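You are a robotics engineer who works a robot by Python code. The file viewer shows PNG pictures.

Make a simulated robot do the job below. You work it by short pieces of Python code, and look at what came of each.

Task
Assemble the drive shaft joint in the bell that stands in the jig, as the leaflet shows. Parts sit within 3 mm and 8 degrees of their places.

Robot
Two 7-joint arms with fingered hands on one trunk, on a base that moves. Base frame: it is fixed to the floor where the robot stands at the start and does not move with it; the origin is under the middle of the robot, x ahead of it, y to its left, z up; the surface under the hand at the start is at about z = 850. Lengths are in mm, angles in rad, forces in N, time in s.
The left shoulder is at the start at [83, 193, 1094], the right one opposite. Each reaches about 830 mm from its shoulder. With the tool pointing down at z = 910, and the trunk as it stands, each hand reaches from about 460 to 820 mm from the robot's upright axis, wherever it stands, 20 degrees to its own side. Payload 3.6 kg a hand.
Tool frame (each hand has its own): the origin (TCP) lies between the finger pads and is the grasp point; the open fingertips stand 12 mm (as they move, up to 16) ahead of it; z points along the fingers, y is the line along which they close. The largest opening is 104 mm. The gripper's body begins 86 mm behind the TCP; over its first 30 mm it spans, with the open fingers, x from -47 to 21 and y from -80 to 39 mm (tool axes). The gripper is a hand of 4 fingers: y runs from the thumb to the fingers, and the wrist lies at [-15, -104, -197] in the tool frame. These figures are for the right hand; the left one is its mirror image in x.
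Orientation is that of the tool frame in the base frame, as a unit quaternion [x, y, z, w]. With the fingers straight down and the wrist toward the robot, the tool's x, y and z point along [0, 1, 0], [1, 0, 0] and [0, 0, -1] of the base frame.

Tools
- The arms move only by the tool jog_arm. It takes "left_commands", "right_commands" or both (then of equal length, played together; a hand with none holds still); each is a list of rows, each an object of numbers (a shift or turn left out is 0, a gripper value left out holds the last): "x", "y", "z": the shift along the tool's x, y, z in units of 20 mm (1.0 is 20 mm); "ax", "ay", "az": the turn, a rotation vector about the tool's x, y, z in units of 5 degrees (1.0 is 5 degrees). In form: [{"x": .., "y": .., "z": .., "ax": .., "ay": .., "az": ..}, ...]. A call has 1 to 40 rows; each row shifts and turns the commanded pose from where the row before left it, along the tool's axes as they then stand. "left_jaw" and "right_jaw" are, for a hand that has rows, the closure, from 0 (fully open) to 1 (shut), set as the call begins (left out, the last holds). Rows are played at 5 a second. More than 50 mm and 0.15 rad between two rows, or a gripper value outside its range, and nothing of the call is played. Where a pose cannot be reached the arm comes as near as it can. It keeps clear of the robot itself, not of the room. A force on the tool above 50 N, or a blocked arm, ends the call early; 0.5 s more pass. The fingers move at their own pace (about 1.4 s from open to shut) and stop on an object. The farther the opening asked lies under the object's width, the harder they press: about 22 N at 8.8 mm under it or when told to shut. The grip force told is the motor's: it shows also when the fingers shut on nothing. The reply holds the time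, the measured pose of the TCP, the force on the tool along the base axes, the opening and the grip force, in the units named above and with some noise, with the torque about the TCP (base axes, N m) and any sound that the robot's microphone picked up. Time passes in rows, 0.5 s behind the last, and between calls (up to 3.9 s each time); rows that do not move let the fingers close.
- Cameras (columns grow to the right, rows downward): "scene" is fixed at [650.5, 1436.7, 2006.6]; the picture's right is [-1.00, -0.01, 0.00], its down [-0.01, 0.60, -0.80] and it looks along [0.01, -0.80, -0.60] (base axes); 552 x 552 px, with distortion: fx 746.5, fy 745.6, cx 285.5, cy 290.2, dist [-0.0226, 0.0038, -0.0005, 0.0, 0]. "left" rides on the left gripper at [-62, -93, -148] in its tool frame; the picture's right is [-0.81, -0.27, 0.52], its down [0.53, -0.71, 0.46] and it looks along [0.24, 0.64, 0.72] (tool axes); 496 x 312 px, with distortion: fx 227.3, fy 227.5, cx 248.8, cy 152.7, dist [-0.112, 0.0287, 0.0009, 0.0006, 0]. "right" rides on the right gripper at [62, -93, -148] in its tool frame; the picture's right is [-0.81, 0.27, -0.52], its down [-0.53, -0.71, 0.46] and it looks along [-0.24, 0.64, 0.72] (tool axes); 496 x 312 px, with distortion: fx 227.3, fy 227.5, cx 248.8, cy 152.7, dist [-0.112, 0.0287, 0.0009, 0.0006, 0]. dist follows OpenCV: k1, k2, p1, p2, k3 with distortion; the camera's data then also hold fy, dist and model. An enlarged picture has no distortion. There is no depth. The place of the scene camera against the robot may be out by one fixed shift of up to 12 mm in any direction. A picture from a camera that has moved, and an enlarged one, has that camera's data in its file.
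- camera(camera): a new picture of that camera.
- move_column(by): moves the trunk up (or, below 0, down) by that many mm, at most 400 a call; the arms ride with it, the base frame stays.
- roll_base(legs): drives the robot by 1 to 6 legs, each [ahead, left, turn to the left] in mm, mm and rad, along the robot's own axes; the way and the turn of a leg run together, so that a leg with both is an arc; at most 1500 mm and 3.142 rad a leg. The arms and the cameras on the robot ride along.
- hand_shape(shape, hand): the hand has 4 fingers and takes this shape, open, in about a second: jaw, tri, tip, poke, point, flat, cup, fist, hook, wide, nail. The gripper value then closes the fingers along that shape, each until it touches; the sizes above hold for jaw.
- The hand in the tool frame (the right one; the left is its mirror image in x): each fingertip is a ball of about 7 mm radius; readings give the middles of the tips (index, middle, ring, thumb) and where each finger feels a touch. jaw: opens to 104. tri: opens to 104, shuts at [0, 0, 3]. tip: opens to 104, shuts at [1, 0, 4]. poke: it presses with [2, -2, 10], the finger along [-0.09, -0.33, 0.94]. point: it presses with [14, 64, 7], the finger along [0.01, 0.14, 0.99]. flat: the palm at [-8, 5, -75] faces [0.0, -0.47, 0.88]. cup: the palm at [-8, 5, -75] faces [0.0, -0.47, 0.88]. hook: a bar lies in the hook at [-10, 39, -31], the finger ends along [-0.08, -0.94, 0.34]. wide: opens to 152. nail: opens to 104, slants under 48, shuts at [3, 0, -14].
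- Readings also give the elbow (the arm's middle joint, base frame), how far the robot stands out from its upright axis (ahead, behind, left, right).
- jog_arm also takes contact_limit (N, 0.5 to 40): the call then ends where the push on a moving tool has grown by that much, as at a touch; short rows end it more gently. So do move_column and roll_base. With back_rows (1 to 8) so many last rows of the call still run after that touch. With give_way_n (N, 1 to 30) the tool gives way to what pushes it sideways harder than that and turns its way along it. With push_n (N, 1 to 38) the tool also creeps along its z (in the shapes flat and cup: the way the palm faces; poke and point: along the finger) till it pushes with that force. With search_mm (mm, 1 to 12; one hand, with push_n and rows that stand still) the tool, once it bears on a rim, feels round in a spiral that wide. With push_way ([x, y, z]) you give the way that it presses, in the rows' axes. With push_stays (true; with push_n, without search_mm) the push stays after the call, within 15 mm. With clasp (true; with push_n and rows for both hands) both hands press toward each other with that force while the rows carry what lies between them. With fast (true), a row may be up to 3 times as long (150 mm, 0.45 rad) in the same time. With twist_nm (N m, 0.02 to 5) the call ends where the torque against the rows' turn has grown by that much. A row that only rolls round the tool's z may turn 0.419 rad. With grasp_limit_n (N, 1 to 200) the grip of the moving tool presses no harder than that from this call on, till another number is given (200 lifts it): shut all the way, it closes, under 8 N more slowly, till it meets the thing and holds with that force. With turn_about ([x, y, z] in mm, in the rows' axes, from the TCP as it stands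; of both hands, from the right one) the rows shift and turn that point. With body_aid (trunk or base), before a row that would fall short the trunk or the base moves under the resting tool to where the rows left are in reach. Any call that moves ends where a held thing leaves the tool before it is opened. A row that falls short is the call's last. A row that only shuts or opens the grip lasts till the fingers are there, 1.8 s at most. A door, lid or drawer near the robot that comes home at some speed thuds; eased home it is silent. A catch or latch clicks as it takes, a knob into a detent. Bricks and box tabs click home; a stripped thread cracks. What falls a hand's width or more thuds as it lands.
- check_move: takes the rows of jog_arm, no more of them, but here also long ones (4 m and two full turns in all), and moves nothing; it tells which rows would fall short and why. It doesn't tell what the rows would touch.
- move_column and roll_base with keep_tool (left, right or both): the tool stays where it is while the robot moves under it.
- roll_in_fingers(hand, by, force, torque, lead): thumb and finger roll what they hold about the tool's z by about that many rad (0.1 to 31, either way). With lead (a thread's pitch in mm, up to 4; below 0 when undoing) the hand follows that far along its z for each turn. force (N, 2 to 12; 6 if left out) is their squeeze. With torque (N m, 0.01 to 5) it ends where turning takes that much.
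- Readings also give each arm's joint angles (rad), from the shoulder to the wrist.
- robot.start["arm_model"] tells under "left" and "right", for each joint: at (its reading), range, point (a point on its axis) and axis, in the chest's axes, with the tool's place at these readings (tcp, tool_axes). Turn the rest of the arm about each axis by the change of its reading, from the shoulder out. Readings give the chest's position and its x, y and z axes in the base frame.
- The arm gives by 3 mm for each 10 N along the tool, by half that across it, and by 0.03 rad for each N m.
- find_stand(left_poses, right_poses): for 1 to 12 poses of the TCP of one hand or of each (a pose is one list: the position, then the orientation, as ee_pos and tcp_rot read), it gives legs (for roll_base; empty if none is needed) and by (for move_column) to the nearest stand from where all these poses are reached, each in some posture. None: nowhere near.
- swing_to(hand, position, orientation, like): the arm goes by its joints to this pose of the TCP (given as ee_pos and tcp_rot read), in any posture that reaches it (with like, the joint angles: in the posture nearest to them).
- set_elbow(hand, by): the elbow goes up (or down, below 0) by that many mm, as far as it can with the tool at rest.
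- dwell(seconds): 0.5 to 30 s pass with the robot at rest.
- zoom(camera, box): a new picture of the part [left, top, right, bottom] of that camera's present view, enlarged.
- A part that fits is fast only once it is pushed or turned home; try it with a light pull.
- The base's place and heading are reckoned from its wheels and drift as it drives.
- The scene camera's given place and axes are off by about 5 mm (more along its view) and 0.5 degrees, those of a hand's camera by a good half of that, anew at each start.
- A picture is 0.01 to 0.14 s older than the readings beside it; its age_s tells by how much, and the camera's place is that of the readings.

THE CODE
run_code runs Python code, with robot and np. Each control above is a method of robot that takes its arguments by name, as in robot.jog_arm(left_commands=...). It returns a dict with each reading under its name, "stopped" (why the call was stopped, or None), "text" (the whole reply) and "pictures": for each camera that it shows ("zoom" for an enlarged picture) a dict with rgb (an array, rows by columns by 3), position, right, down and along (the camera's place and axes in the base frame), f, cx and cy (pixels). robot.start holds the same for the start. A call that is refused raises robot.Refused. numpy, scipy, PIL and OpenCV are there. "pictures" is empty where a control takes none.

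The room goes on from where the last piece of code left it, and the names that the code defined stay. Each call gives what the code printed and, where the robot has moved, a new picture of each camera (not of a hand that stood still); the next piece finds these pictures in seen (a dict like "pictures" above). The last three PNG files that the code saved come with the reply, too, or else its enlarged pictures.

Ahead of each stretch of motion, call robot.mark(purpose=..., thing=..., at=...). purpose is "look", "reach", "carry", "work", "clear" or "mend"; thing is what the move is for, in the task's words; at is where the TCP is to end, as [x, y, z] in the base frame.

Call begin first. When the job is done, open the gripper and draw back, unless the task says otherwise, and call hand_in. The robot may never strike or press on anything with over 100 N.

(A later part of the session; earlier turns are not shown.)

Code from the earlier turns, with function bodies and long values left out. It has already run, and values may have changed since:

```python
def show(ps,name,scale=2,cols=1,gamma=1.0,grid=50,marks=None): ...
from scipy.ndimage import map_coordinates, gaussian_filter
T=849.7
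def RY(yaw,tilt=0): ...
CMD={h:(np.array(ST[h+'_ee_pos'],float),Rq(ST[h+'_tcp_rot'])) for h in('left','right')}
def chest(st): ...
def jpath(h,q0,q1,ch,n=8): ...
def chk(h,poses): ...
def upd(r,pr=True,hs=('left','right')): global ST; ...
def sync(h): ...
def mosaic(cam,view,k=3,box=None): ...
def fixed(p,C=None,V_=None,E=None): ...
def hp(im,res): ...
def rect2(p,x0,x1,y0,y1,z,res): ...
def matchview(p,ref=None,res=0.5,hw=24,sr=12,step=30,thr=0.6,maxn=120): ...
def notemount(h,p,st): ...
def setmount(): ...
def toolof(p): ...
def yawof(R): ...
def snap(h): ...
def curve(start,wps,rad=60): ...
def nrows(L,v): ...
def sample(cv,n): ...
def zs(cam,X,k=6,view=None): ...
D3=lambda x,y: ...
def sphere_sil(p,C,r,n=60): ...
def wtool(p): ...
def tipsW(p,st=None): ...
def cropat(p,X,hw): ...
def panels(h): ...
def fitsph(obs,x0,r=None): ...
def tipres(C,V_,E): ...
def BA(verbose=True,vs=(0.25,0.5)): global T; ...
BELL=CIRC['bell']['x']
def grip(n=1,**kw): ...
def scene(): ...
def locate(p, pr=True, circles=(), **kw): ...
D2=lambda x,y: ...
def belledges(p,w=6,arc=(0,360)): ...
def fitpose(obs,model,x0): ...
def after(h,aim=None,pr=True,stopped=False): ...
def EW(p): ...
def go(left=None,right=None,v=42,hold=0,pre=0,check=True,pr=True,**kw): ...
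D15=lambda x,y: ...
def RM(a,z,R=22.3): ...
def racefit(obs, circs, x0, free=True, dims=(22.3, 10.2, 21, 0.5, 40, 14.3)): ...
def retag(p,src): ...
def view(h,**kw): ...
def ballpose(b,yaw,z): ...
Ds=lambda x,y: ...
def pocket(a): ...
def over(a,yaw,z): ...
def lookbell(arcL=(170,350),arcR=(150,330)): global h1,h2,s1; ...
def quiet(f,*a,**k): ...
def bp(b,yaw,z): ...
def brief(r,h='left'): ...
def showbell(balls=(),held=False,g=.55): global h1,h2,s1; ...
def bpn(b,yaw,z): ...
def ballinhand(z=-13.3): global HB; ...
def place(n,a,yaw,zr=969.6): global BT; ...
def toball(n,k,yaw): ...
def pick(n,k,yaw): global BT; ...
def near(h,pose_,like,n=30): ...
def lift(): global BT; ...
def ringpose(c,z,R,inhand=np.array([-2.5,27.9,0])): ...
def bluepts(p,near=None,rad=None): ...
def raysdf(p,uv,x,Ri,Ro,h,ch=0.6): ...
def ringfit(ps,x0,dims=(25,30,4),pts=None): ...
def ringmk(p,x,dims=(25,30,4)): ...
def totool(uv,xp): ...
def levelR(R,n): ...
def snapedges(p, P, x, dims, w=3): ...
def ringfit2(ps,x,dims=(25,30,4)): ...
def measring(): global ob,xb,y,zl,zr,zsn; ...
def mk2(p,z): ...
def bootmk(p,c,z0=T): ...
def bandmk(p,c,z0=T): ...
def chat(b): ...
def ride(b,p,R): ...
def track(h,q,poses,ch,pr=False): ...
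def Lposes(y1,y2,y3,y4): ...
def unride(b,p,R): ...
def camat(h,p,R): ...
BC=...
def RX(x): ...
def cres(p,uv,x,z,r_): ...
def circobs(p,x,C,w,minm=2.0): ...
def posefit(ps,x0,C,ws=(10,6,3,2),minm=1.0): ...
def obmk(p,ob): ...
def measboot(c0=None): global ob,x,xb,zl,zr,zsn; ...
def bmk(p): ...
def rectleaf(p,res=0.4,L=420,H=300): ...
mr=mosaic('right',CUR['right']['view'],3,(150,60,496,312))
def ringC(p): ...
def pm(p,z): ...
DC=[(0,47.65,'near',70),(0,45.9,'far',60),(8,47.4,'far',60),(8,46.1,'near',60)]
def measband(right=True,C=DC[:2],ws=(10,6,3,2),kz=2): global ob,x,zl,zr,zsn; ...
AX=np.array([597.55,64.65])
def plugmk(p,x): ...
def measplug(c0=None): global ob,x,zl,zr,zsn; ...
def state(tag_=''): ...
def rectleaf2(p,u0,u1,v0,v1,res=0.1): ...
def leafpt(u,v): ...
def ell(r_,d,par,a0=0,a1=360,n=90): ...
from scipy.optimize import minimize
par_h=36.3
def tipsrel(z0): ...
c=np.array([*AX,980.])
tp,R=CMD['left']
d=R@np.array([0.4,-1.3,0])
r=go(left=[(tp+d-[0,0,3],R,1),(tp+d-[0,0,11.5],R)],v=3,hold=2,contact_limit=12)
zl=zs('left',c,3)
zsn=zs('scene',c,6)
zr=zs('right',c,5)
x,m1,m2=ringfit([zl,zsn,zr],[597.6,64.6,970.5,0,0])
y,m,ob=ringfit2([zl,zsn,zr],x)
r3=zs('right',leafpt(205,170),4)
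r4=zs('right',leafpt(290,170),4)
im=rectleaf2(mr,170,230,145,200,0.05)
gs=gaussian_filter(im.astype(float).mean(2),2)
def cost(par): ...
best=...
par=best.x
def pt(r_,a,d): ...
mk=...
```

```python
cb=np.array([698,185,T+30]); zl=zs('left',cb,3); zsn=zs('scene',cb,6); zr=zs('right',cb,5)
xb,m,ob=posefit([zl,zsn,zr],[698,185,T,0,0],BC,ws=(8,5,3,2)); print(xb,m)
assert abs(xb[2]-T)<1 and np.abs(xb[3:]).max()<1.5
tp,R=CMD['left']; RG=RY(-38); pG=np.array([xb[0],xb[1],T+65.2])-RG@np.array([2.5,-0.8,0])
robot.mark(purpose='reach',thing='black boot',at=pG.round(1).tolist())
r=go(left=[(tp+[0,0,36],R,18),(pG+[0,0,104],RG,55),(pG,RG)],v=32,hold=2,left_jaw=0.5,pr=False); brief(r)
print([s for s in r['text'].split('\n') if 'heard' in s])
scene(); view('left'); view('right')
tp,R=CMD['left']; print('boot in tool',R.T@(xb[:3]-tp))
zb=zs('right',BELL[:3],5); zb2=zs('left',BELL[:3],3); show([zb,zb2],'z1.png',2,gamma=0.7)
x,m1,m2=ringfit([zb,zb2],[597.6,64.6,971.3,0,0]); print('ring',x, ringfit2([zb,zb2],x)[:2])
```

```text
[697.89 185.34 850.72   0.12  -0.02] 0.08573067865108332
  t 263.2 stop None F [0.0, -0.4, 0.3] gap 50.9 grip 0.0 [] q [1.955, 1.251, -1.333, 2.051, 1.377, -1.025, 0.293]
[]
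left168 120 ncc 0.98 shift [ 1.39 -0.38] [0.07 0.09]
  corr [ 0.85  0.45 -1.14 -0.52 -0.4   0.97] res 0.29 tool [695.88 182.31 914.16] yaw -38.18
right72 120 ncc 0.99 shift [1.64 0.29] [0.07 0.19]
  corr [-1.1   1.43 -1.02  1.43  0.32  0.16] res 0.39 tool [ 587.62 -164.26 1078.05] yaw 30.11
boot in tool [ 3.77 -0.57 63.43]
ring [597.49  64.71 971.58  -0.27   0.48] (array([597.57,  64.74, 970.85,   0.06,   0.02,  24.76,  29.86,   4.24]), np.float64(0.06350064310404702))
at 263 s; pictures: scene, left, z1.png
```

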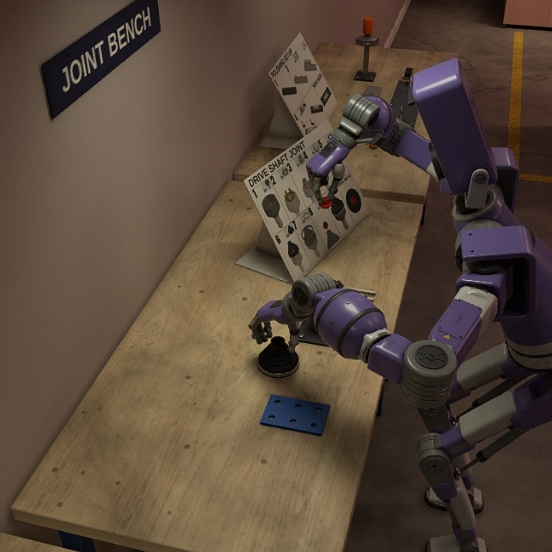

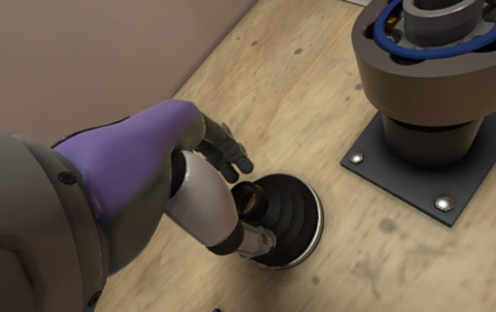

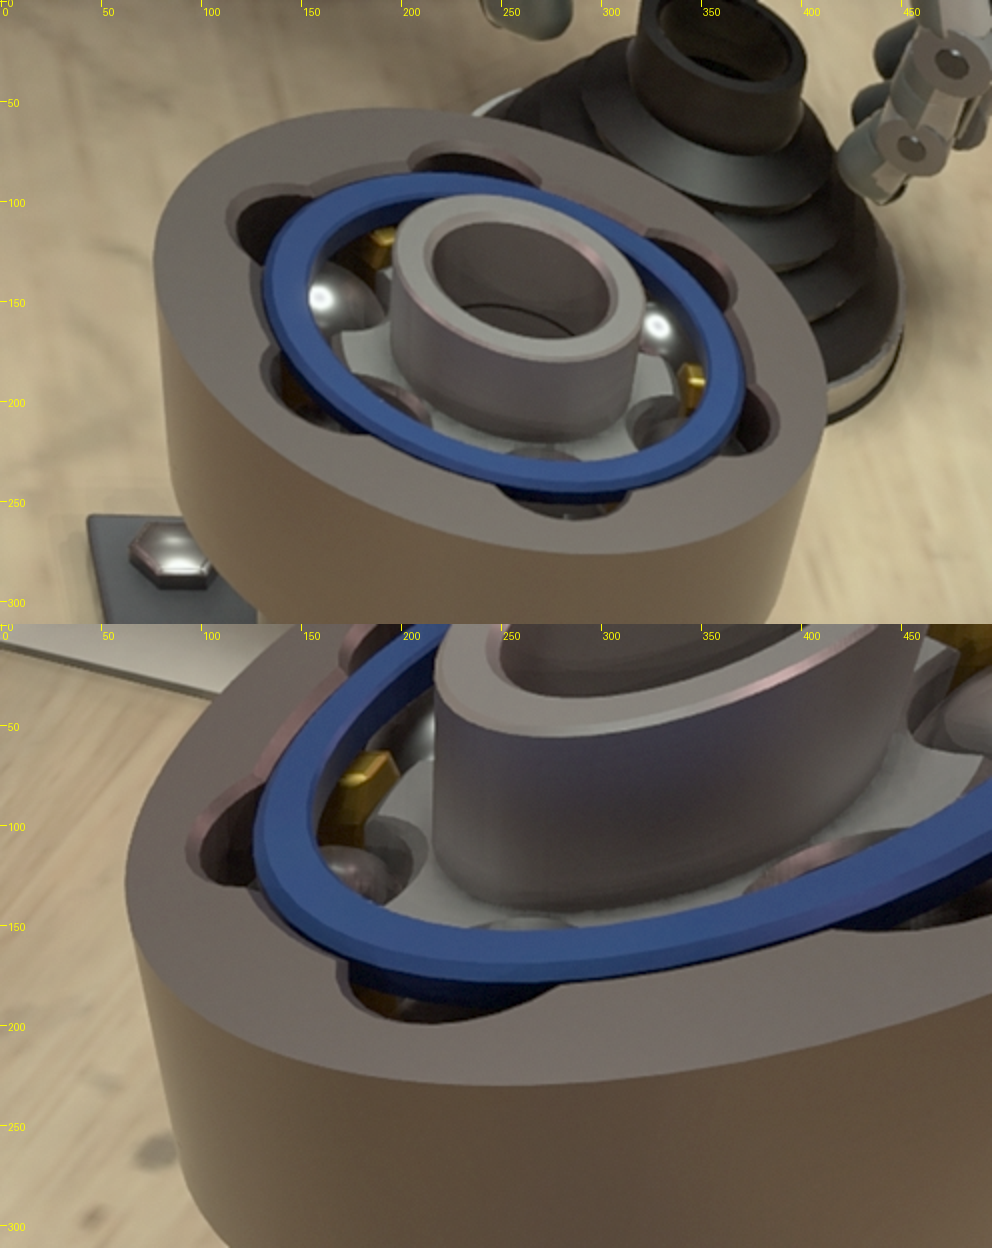

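```python
tp,R=CMD['left']
r=go(left=[(tp+R@np.array([1.2,0.2,-1.7]),R)],v=8,hold=7,left_jaw=1.0,grasp_limit_n=13,pr=False); brief(r); print(r['left_fingertips'])
assert r['left_grasp_force']>7
scene(); view('left'); tp,R=CMD['left']
zl=zs('left',cb,2.2); zsn=zs('scene',cb,6)
x,m,ob=posefit([zl,zsn],xb,BC,ws=(6,3,2)); print(x,m); BH=(R.T@(x[:3]-tp),R.T@RX(x)[:,2]); print(BH)
assert BH[0][2]<66.5
RB=levelR(RY(-42),BH[1]+np.array([0.03,0.01,0])); pH=np.array([*AX,988.])-RB@BH[0]
robot.mark(purpose='carry',thing='black boot',at=(pH-[0,0,25]).round(1).tolist())
W=[(tp+[0,0,156],R,50),(pH+[0,0,18],RB,16),(pH,RB)]
r=go(left=W,v=26,hold=2)
measboot()
```

```text
t 265.2 stop None F [0.4, 1.0, 1.8] gap 22.8 grip 13.1 ['left_touch: [[-5.3, 12.7, 3.8], [7.2, 17.0, 12.0], -, [0.6, -15.5, 2.7]]'] q [1.958, 1.253, -1.33, 2.049, 1.381, -1.026, 0.288]
[[-6.9, 17.4, 4.2], [10.6, 20.9, 4.9], [27.2, 11.6, -0.1], [0.0, -20.7, 3.1]]
left170 120 ncc 0.99 shift [-0.08  0.11] [0.05 0.1 ]
  corr [ 0.13 -0.19  0.22 -0.04 -0.42  0.43] res 0.31 tool [697.1  183.55 916.77] yaw -38.12
[697.34 186.44 851.     0.22   0.44] 0.07596467176751874
(array([ 2.45, -2.12, 65.75]), array([ 0.  ,  0.02, -1.  ]))
t 268.5 stopped None
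left [ 593.2   61.4 1054. ] yaw -41.9 z [0.034, 0.007, -0.999] F [0.2, -0.5, -0.6] gap 22.6 grip 12.7 
   tips [[-6.9, 17.4, 4.2], [11.5, 18.4, 5.1], [27.2, 11.6, -0.1], [0.0, -20.7, 3.1]] 
   q [2.356, 0.937, -1.182, 2.279, 1.546, -1.445, 0.778] elb [492.7, 410.4, 1143.5]
  > left_touch: [[-4.0, 14.1, 3.9], [8.9, 15.1, 9.4], -, [1.0, -15.6, 3.4]]
  > right_touch: [[0.6, 9.3, 3.6], -, -, [0.6, -9.8, 1.7]]
  > left joints allow a turn about the tool's z of: [3.491, -2.443]
   left171 tool by cam [ 596.38   61.52 1055.29] yaw -41.78 z [0.0344, 0.0069, -0.9994] cmd [ 594.83   61.05 1053.67]
left172 120 ncc 0.98 shift [0.73 0.47] [0.38 0.38]
  corr [ 0.83 -0.07  0.78  0.73  1.05  0.75] res 0.39 tool [ 596.22   60.73 1054.27] yaw -41.86
right73 120 ncc 0.99 shift [1.58 0.21] [0.08 0.17]
  corr [-1.2   1.41 -1.01  1.48  0.58  0.14] res 0.4 tool [ 587.59 -164.2  1078.02] yaw 30.10
boot [595.15  63.03 988.45  -0.73   2.87] 0.08568370534414486 pred [598.51  64.41 988.58]
off [-2.33 -1.59] in tool [-0.82 -3.7  65.75] [ 0.07  0.05 -1.  ]
at 269 s; pictures: scene, left, z1.png, z2.png
```

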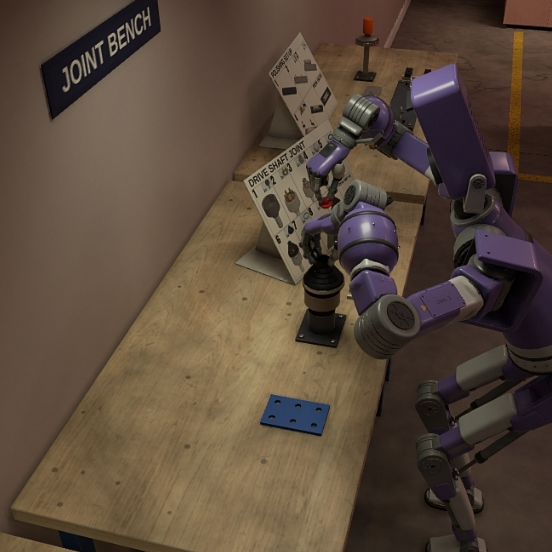

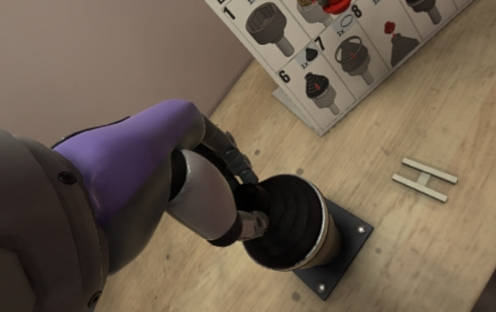

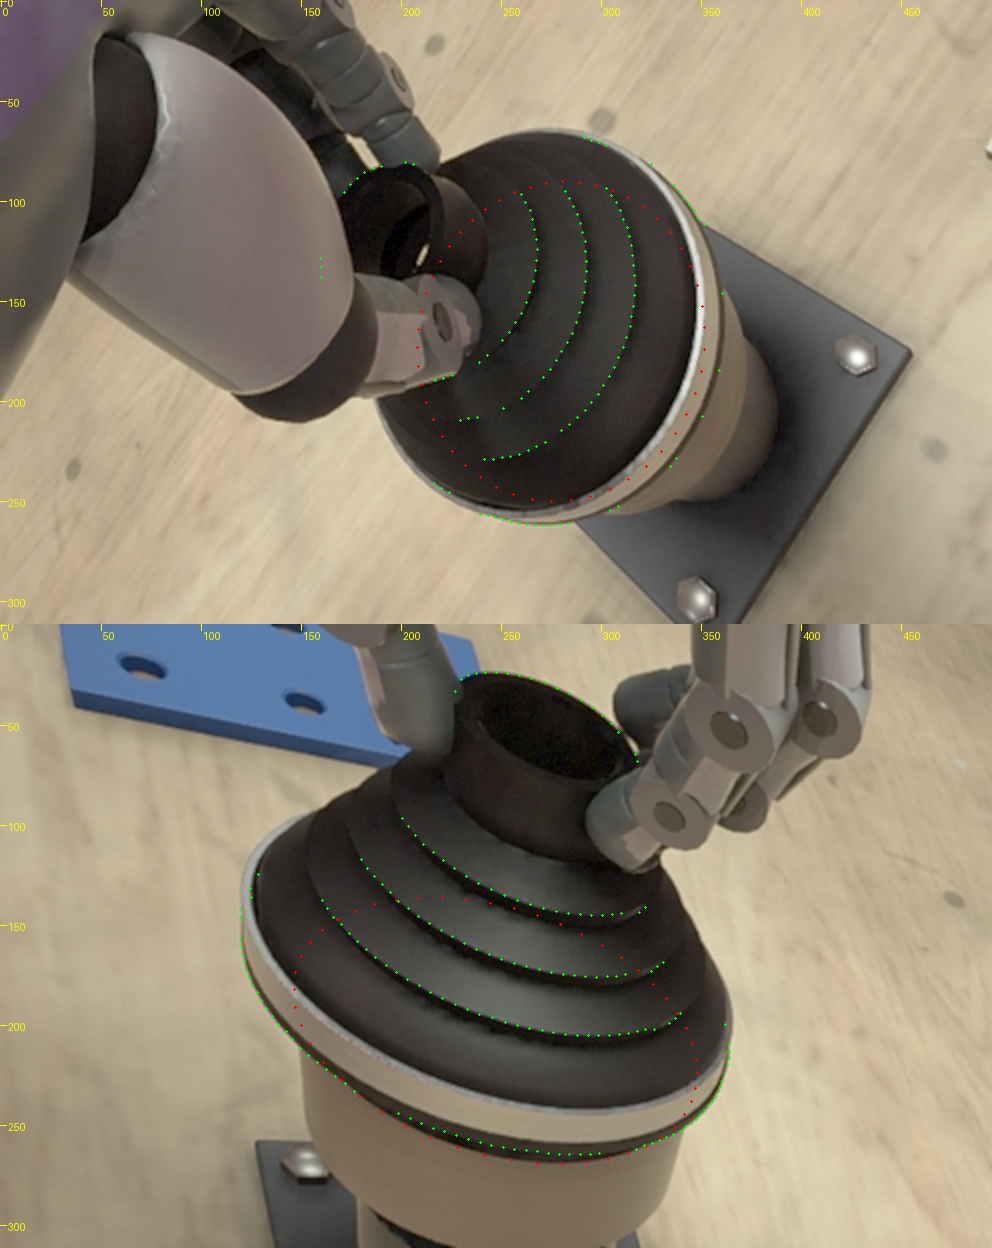

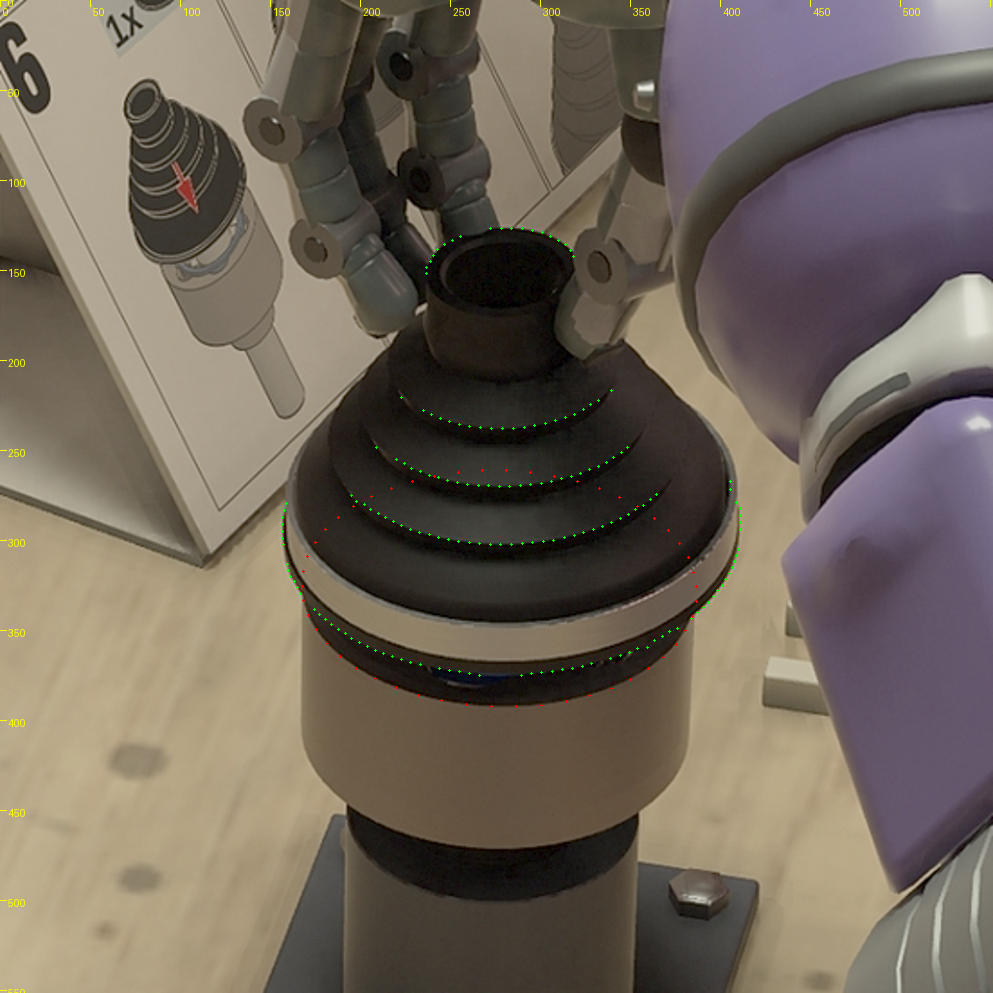

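```python
tp,R=CMD['left']; BH=(R.T@(x[:3]-tp),R.T@RX(x)[:,2])
RB=levelR(R,BH[1]); pF=np.array([*AX,978.5])-RB@BH[0]
r=go(left=[(pF,RB)],v=7,hold=2,pr=False); brief(r)
measboot()
```

```text
t 270.0 stop None F [0.8, -0.6, -1.1] gap 22.6 grip 13.1 ['left_touch: [[-4.2, 14.1, 4.0], [9.3, 16.6, 8.9], -, [1.4, -16.0, 3.4]]'] q [2.34, 0.951, -1.196, 2.335, 1.48, -1.436, 0.799]
left174 120 ncc 0.98 shift [-0.09 -0.14] [0.08 0.13]
  corr [-0.25  0.01  0.2  -0.35  0.38 -0.16] res 0.42 tool [ 595.47   62.43 1043.65] yaw -41.92
right74 120 ncc 0.99 shift [1.65 0.2 ] [0.08 0.17]
  corr [-1.19  1.51 -0.98  1.56  0.43  0.34] res 0.37 tool [ 587.66 -164.27 1077.94] yaw 30.10
boot [597.45  65.86 977.98   0.21   0.08] 0.0917607754087557 pred [597.44  65.71 977.9 ]
off [-0.03  1.25] in tool [-0.7  -3.8  65.67] [ 0.07  0.05 -1.  ]
at 270 s; pictures: scene, left, z1.png, z2.png
```

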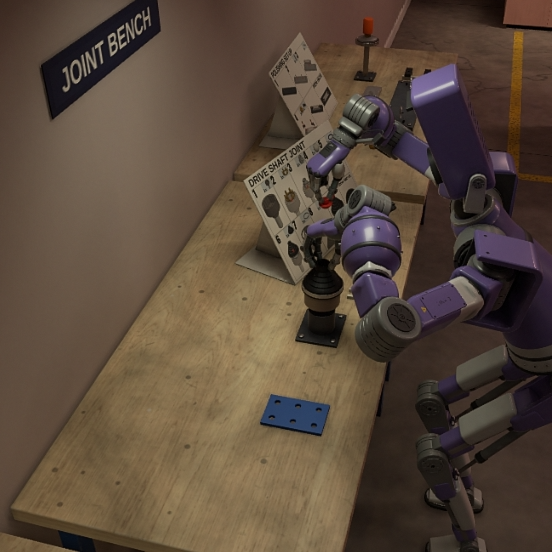

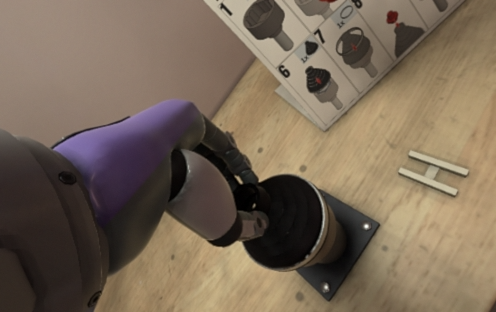

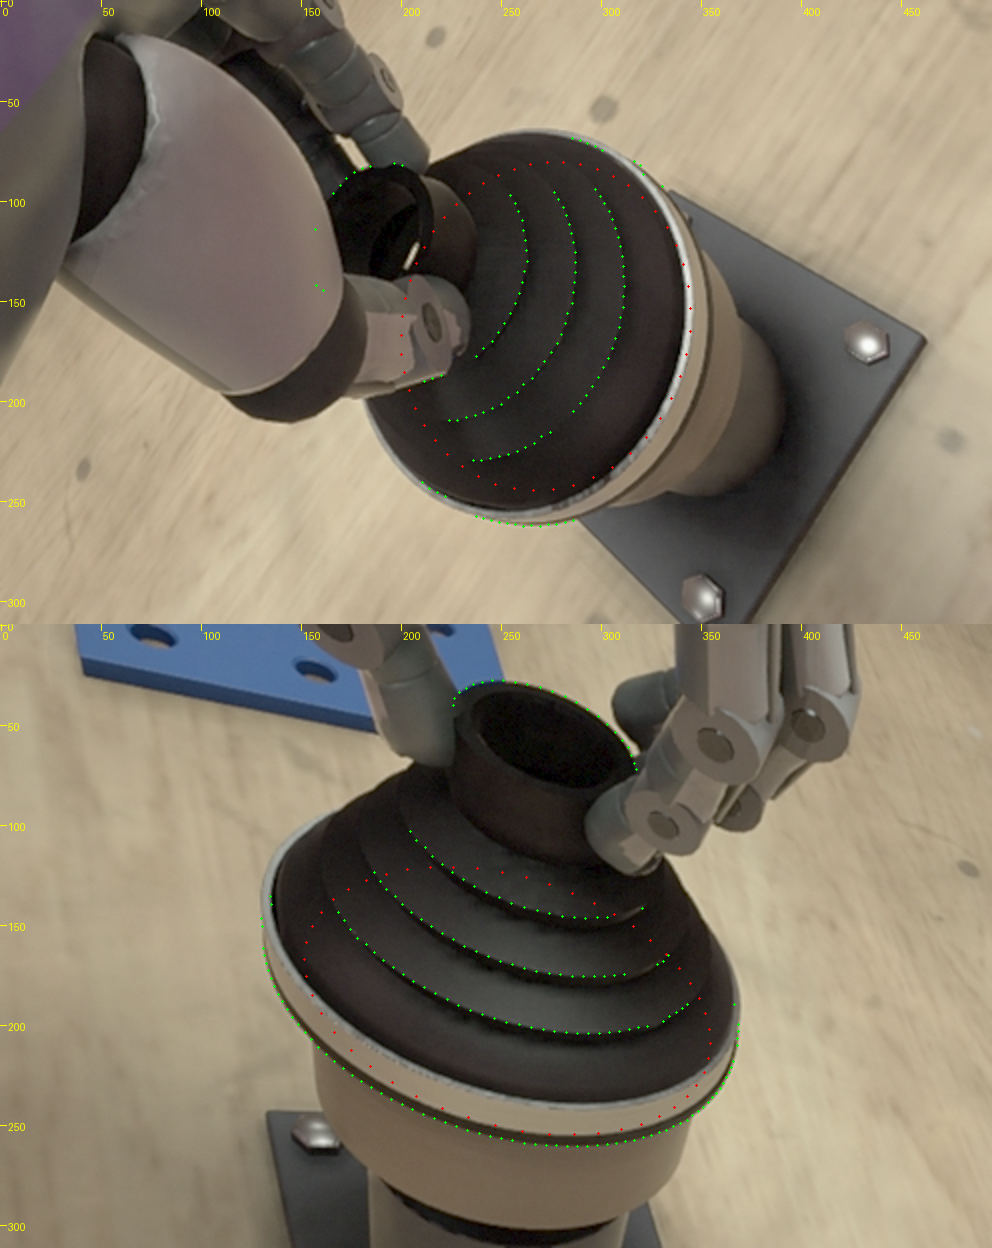

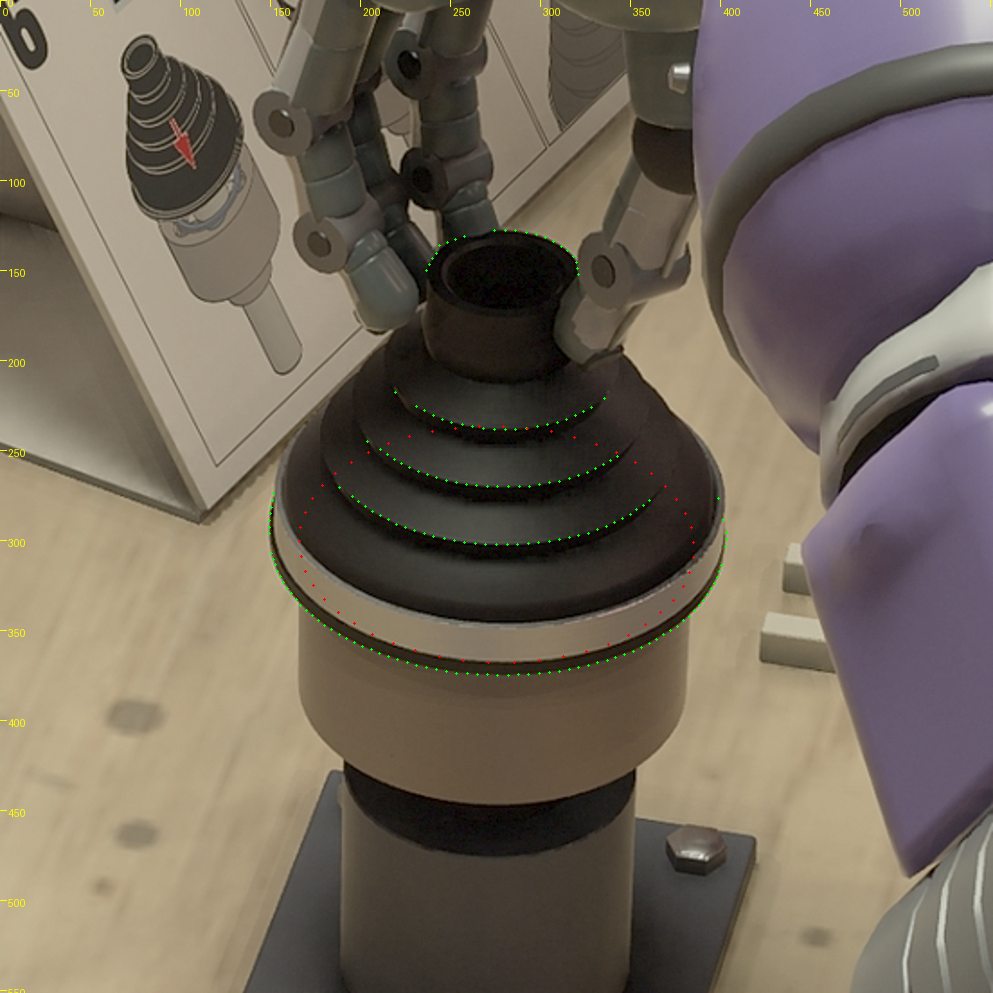

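```python
tp,R=CMD['left']; BH=(R.T@(x[:3]-tp),R.T@RX(x)[:,2])
d=np.array([0.1,-1.0,0])
r=go(left=[(tp+d-[0,0,1],R,0.6),(tp+d-[0,0,20.5],R)],v=3,contact_limit=5)
measboot([*AX,963.5])
```

```text
t 272.4 stopped stopped in row 9 (left hand): the force on the tool changed by as much as was asked; the commanded pose now lies on the row's line, as far along as the tool got
left [ 593.    62.1 1027.9] yaw -41.6 z [0.082, 0.022, -0.996] F [-0.3, 2.1, 5.3] gap 23.5 grip 12.9 
   tips [[-4.9, 16.7, 3.7], [11.9, 19.1, 3.4], [27.2, 11.6, -0.1], [1.1, -21.4, 3.6]] 
   q [2.306, 0.955, -1.21, 2.361, 1.431, -1.419, 0.817] elb [493.7, 413.7, 1130.7]
  > left_touch: [[-3.5, 13.2, 3.7], [8.7, 16.1, 8.4], -, [1.3, -16.3, 3.4]]
  > right_touch: [[0.6, 9.2, 3.5], -, -, [1.3, -9.4, 2.1]]
  > left joints allow a turn about the tool's z of: [3.665, -2.269]
  > heard: snap
  > stopped in row 9 (left hand): the force on the tool changed by as much as was asked; the commanded pose now lies on the row's line, as far along as the tool got
   left175 tool by cam [ 596.2    61.02 1029.73] yaw -41.81 z [0.0832, 0.0211, -0.9963] cmd [ 595.45   61.06 1028.82]
left176 120 ncc 0.98 shift [ 1.24 -0.37] [0.49 0.38]
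  corr [ 0.85  0.22  0.48 -0.5   0.77  0.45] res 0.5 tool [ 595.8    60.79 1028.71] yaw -41.83
right75 120 ncc 0.99 shift [1.67 0.21] [0.08 0.2 ]
  corr [-1.33  1.57 -0.99  1.74  0.64  0.29] res 0.4 tool [ 587.3  -164.06 1078.  ] yaw 30.10
boot [597.53  64.81 963.62   0.15   0.12] 0.09288139467865889 pred [597.55  64.65 963.5 ]
off [0.06 0.19] in tool [-0.48 -4.46 65.09] [ 0.07  0.05 -1.  ]
at 272 s; pictures: scene, left, z1.png, z2.png
```

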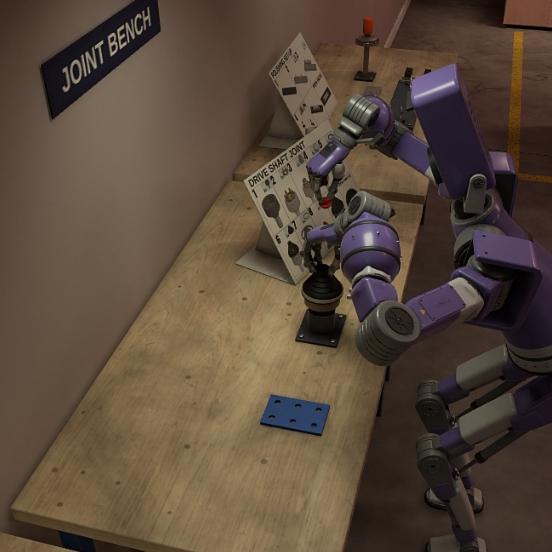

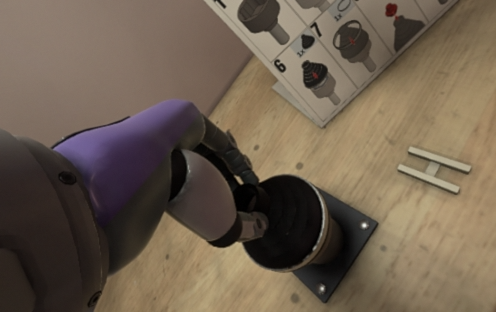

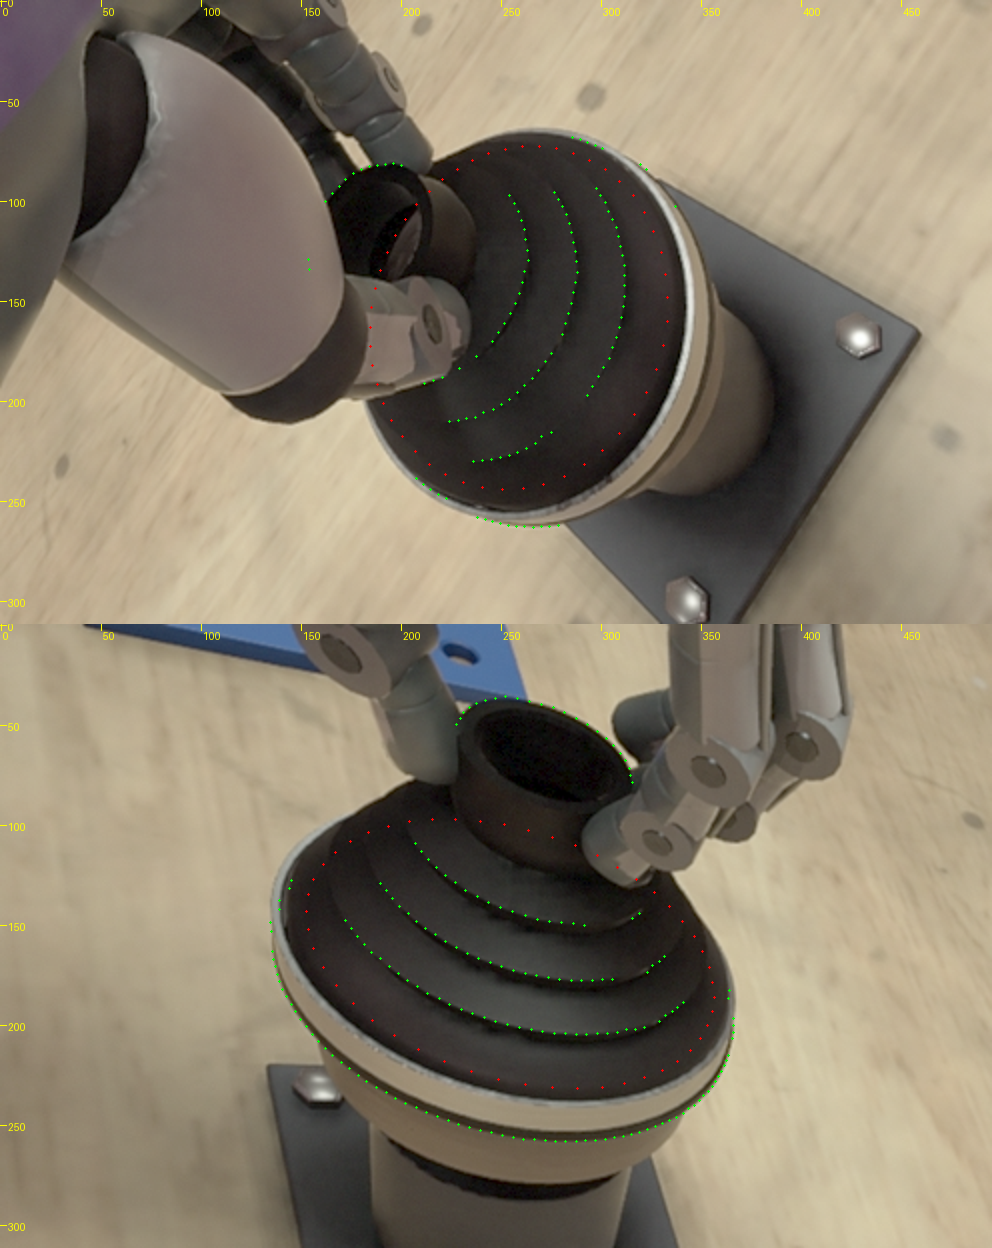

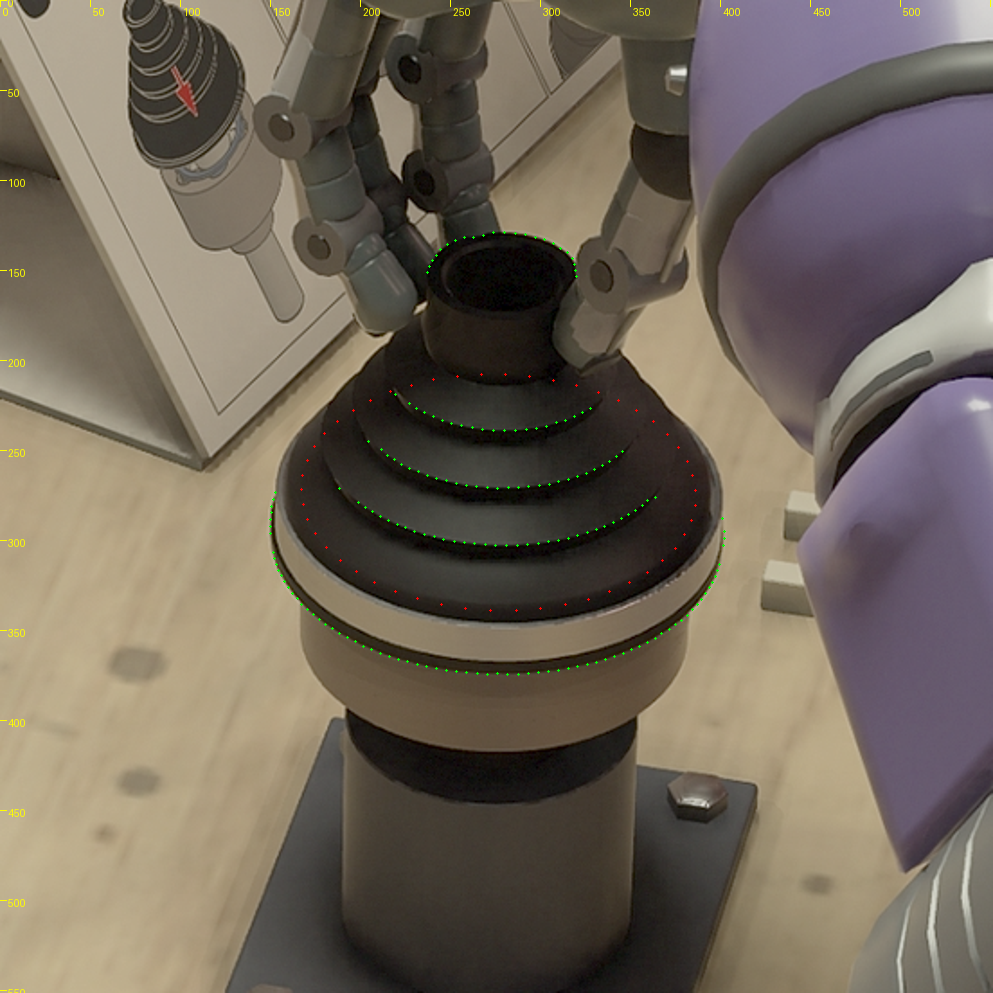

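```python
tp,R=CMD['left']; RD=RY(-41,-0.9); pD=np.array([*AX,966.5+10.8])-RD@np.array([3.0,0.2,0])
robot.mark(purpose='reach',thing='steel band',at=pD.round(1).tolist())
r=go(left=[(pD+[0,0,30],RD,12),(pD+[0,0,2],RD)],v=11,pre=4,hold=2,left_jaw=0.0,contact_limit=9)
scene(); view('left'); view('right'); tipsrel(966.5)
c=np.array([*AX,972.]); zl=zs('left',c,2); zsn=zs('scene',c+[0,0,15],6); zr=zs('right',c+[0,0,15],3)
show([zl,zr],'z1.png',2,gamma=0.7); show([zsn],'z2.png',1.8,gamma=0.7)
```

```text
t 277.8 stopped None
left [594.6  63.7 975.5] yaw -41.2 z [0.019, -0.009, -1.0] F [-0.4, 0.1, -0.1] gap 103.6 grip 0.1 
   tips [[-6.1, 58.2, 2.6], [11.1, 59.2, 3.6], [28.4, 60.0, 0.6], [-0.3, -58.2, 2.1]] 
   q [2.164, 1.009, -1.257, 2.396, 1.335, -1.326, 0.826] elb [485.9, 424.9, 1104.4]
  > right_touch: [[1.4, 8.7, 3.5], -, -, [0.9, -9.2, 2.2]]
  > left joints allow a turn about the tool's z of: [3.665, -2.443]
   left177 tool by cam [597.81  63.74 976.62] yaw -41.20 z [0.0177, -0.0087, -0.9998] cmd [595.43  62.52 979.3 ]
left178 120 ncc 0.97 shift [2.   0.78] [0.19 0.14]
  corr [ 1.41 -0.56 -0.88 -0.19  1.07  1.23] res 0.53 tool [596.18  62.82 976.67] yaw -41.27
right76 120 ncc 0.99 shift [1.59 0.31] [0.07 0.2 ]
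  corr [-1.18  1.52 -0.98  1.59  0.59  0.18] res 0.41 tool [ 587.58 -164.29 1077.96] yaw 30.10
[[ 59.01 -49.42   8.59]
 [ 60.08 -32.81   7.7 ]
 [ 65.6  -17.8   10.8 ]
 [ 58.04 141.27   7.03]]
at 278 s; pictures: scene, left, z1.png, z2.png
```

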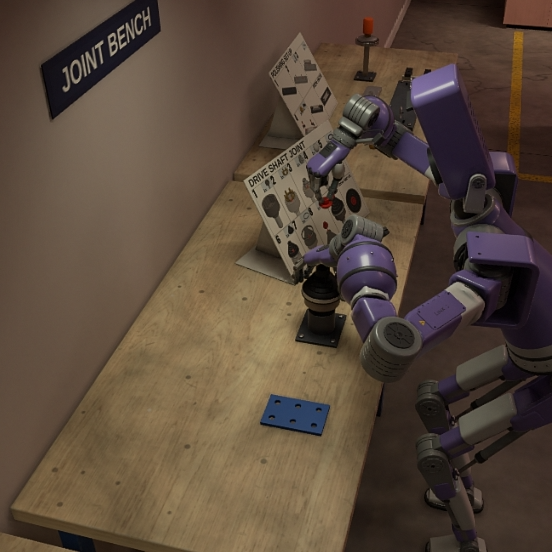

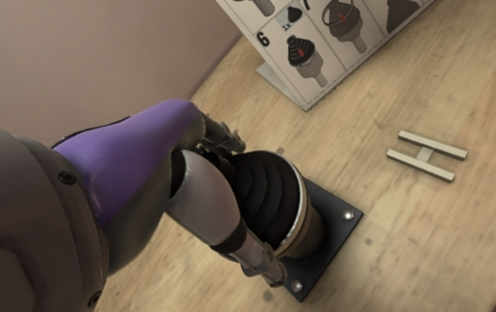

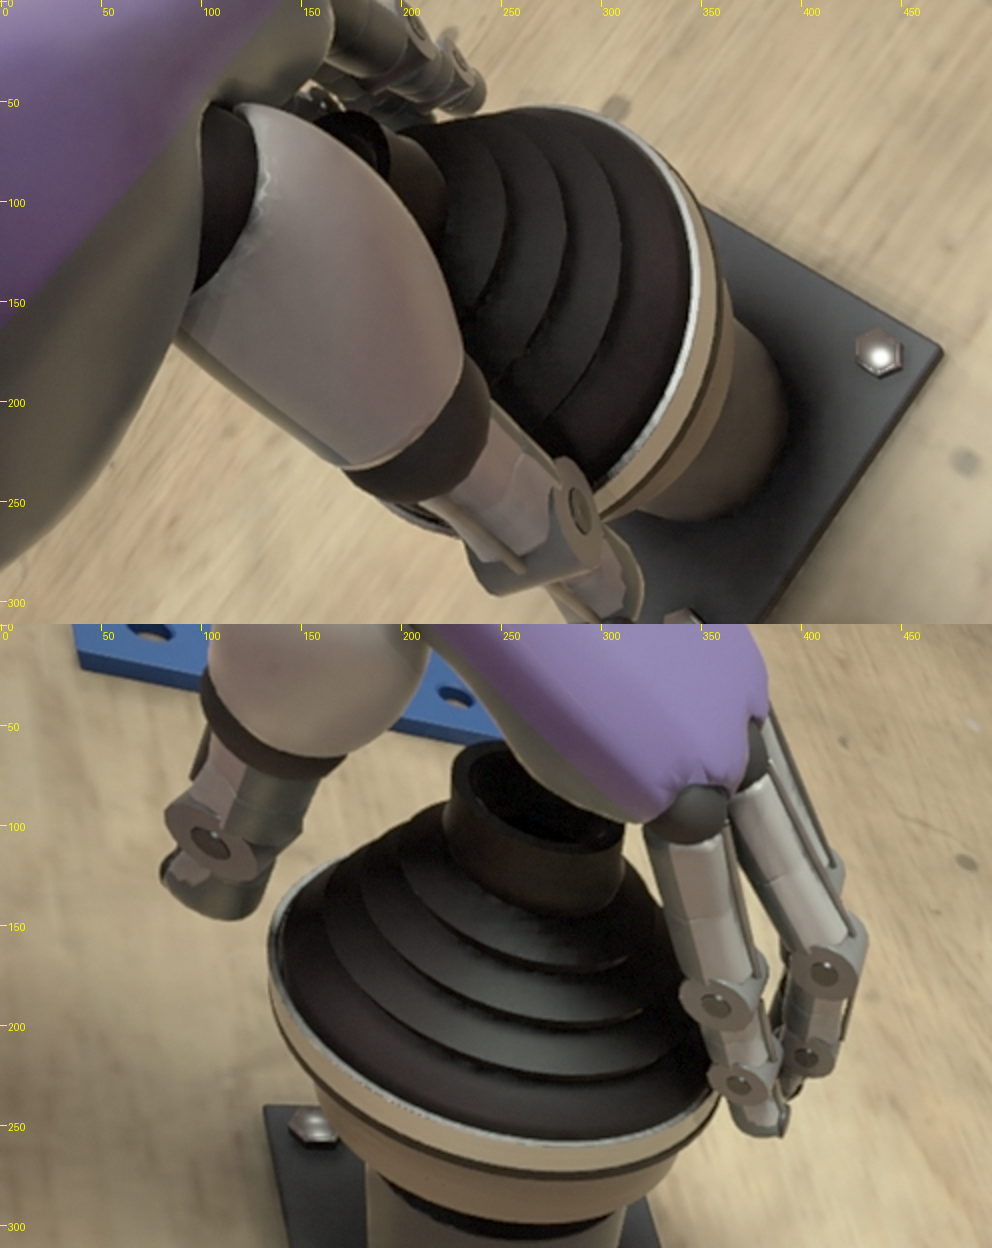

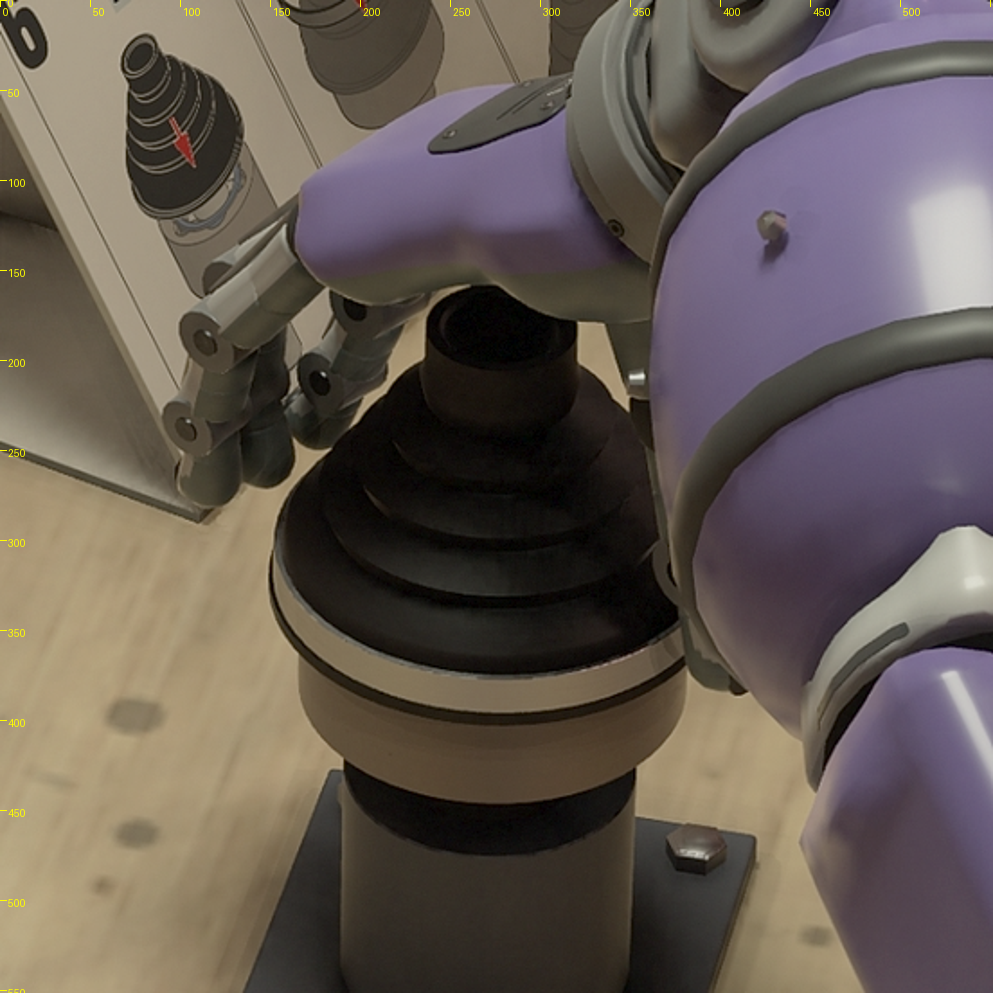

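```python
tp,R=CMD['left']
robot.mark(purpose='work',thing='steel band',at=tp.round(1).tolist())
r=go(left=[(tp+[-0.3,0.3,1.3],R)],v=8,hold=3,left_jaw=1.0,grasp_limit_n=9,pr=False); brief(r); print(r['left_fingertips'],[s for s in r['text'].split('\n') if 'heard' in s])
if not any('heard' in s for s in r['text'].split('\n')):
    tp,R=CMD['left']
    r=go(left=[(tp+[0,0,5.5],R)],v=4,hold=1,contact_limit=3)
view('left'); tp,R=CMD['left']
z0=966.5+max(0,tp[2]-978)
DH=(R.T@(np.array([*AX,z0])-tp),R.T@np.array([0,0,1.]))
measband(True,C=DC[:1],ws=(8,4,2))
```

```text
t 278.9 stop None F [0.4, -0.5, 0.8] gap 93.3 grip 9.2 ['left_touch: [[-6.4, 48.0, 3.8], [9.6, 47.8, 4.0], -, [0.9, -46.9, 2.3]]'] q [2.169, 1.007, -1.253, 2.398, 1.34, -1.332, 0.827]
[[-6.4, 52.2, 4.1], [11.6, 52.9, 3.6], [27.9, 47.8, 0.5], [-0.5, -52.1, 4.5]] []
t 280.0 stopped None
left [592.4  63.9 983.1] yaw -41.2 z [0.019, -0.009, -1.0] F [0.0, -0.1, -1.4] gap 93.2 grip 8.4 
   tips [[-7.5, 51.7, 3.6], [11.6, 52.9, 3.6], [27.9, 47.8, 0.5], [-0.5, -52.1, 4.5]] 
   q [2.178, 1.005, -1.244, 2.393, 1.354, -1.339, 0.826] elb [483.8, 426.2, 1106.0]
  > left_touch: [[-6.3, 48.1, 4.1], [9.3, 47.6, 3.8], -, [1.0, -47.0, 3.6]]
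  > right_touch: [[0.7, 8.9, 3.2], -, -, [0.5, -9.1, 1.2]]
  > left joints allow a turn about the tool's z of: [3.665, -2.269]
   left180 tool by cam [596.31  63.1  984.3 ] yaw -41.28 z [0.0185, -0.0078, -0.9998] cmd [595.88  63.12 983.47]
left181 120 ncc 0.97 shift [ 1.61 -0.38] [0.63 0.39]
  corr [ 1.48  0.36  0.15 -0.41  0.86 -0.16] res 0.48 tool [595.12  62.72 983.13] yaw -41.29
left182 120 ncc 0.97 shift [ 1.62 -0.38] [0.62 0.38]
  corr [ 1.45  0.32  0.14 -0.48  0.92 -0.08] res 0.48 tool [595.13  62.71 983.16] yaw -41.29
right77 120 ncc 0.99 shift [1.57 0.23] [0.07 0.19]
  corr [-1.14  1.53 -0.94  1.74  0.45  0.21] res 0.39 tool [ 587.63 -164.29 1077.95] yaw 30.10
band [597.47  64.81 970.67  -0.53  -0.34] 0.01367094826199635 pred [597.56  64.64 971.66]
off [-0.01  0.2 ] in tool [ 3.05  0.15 12.51] [ 0.01  0.01 -1.  ]
at 280 s; pictures: scene, left, z1.png, z2.png
```

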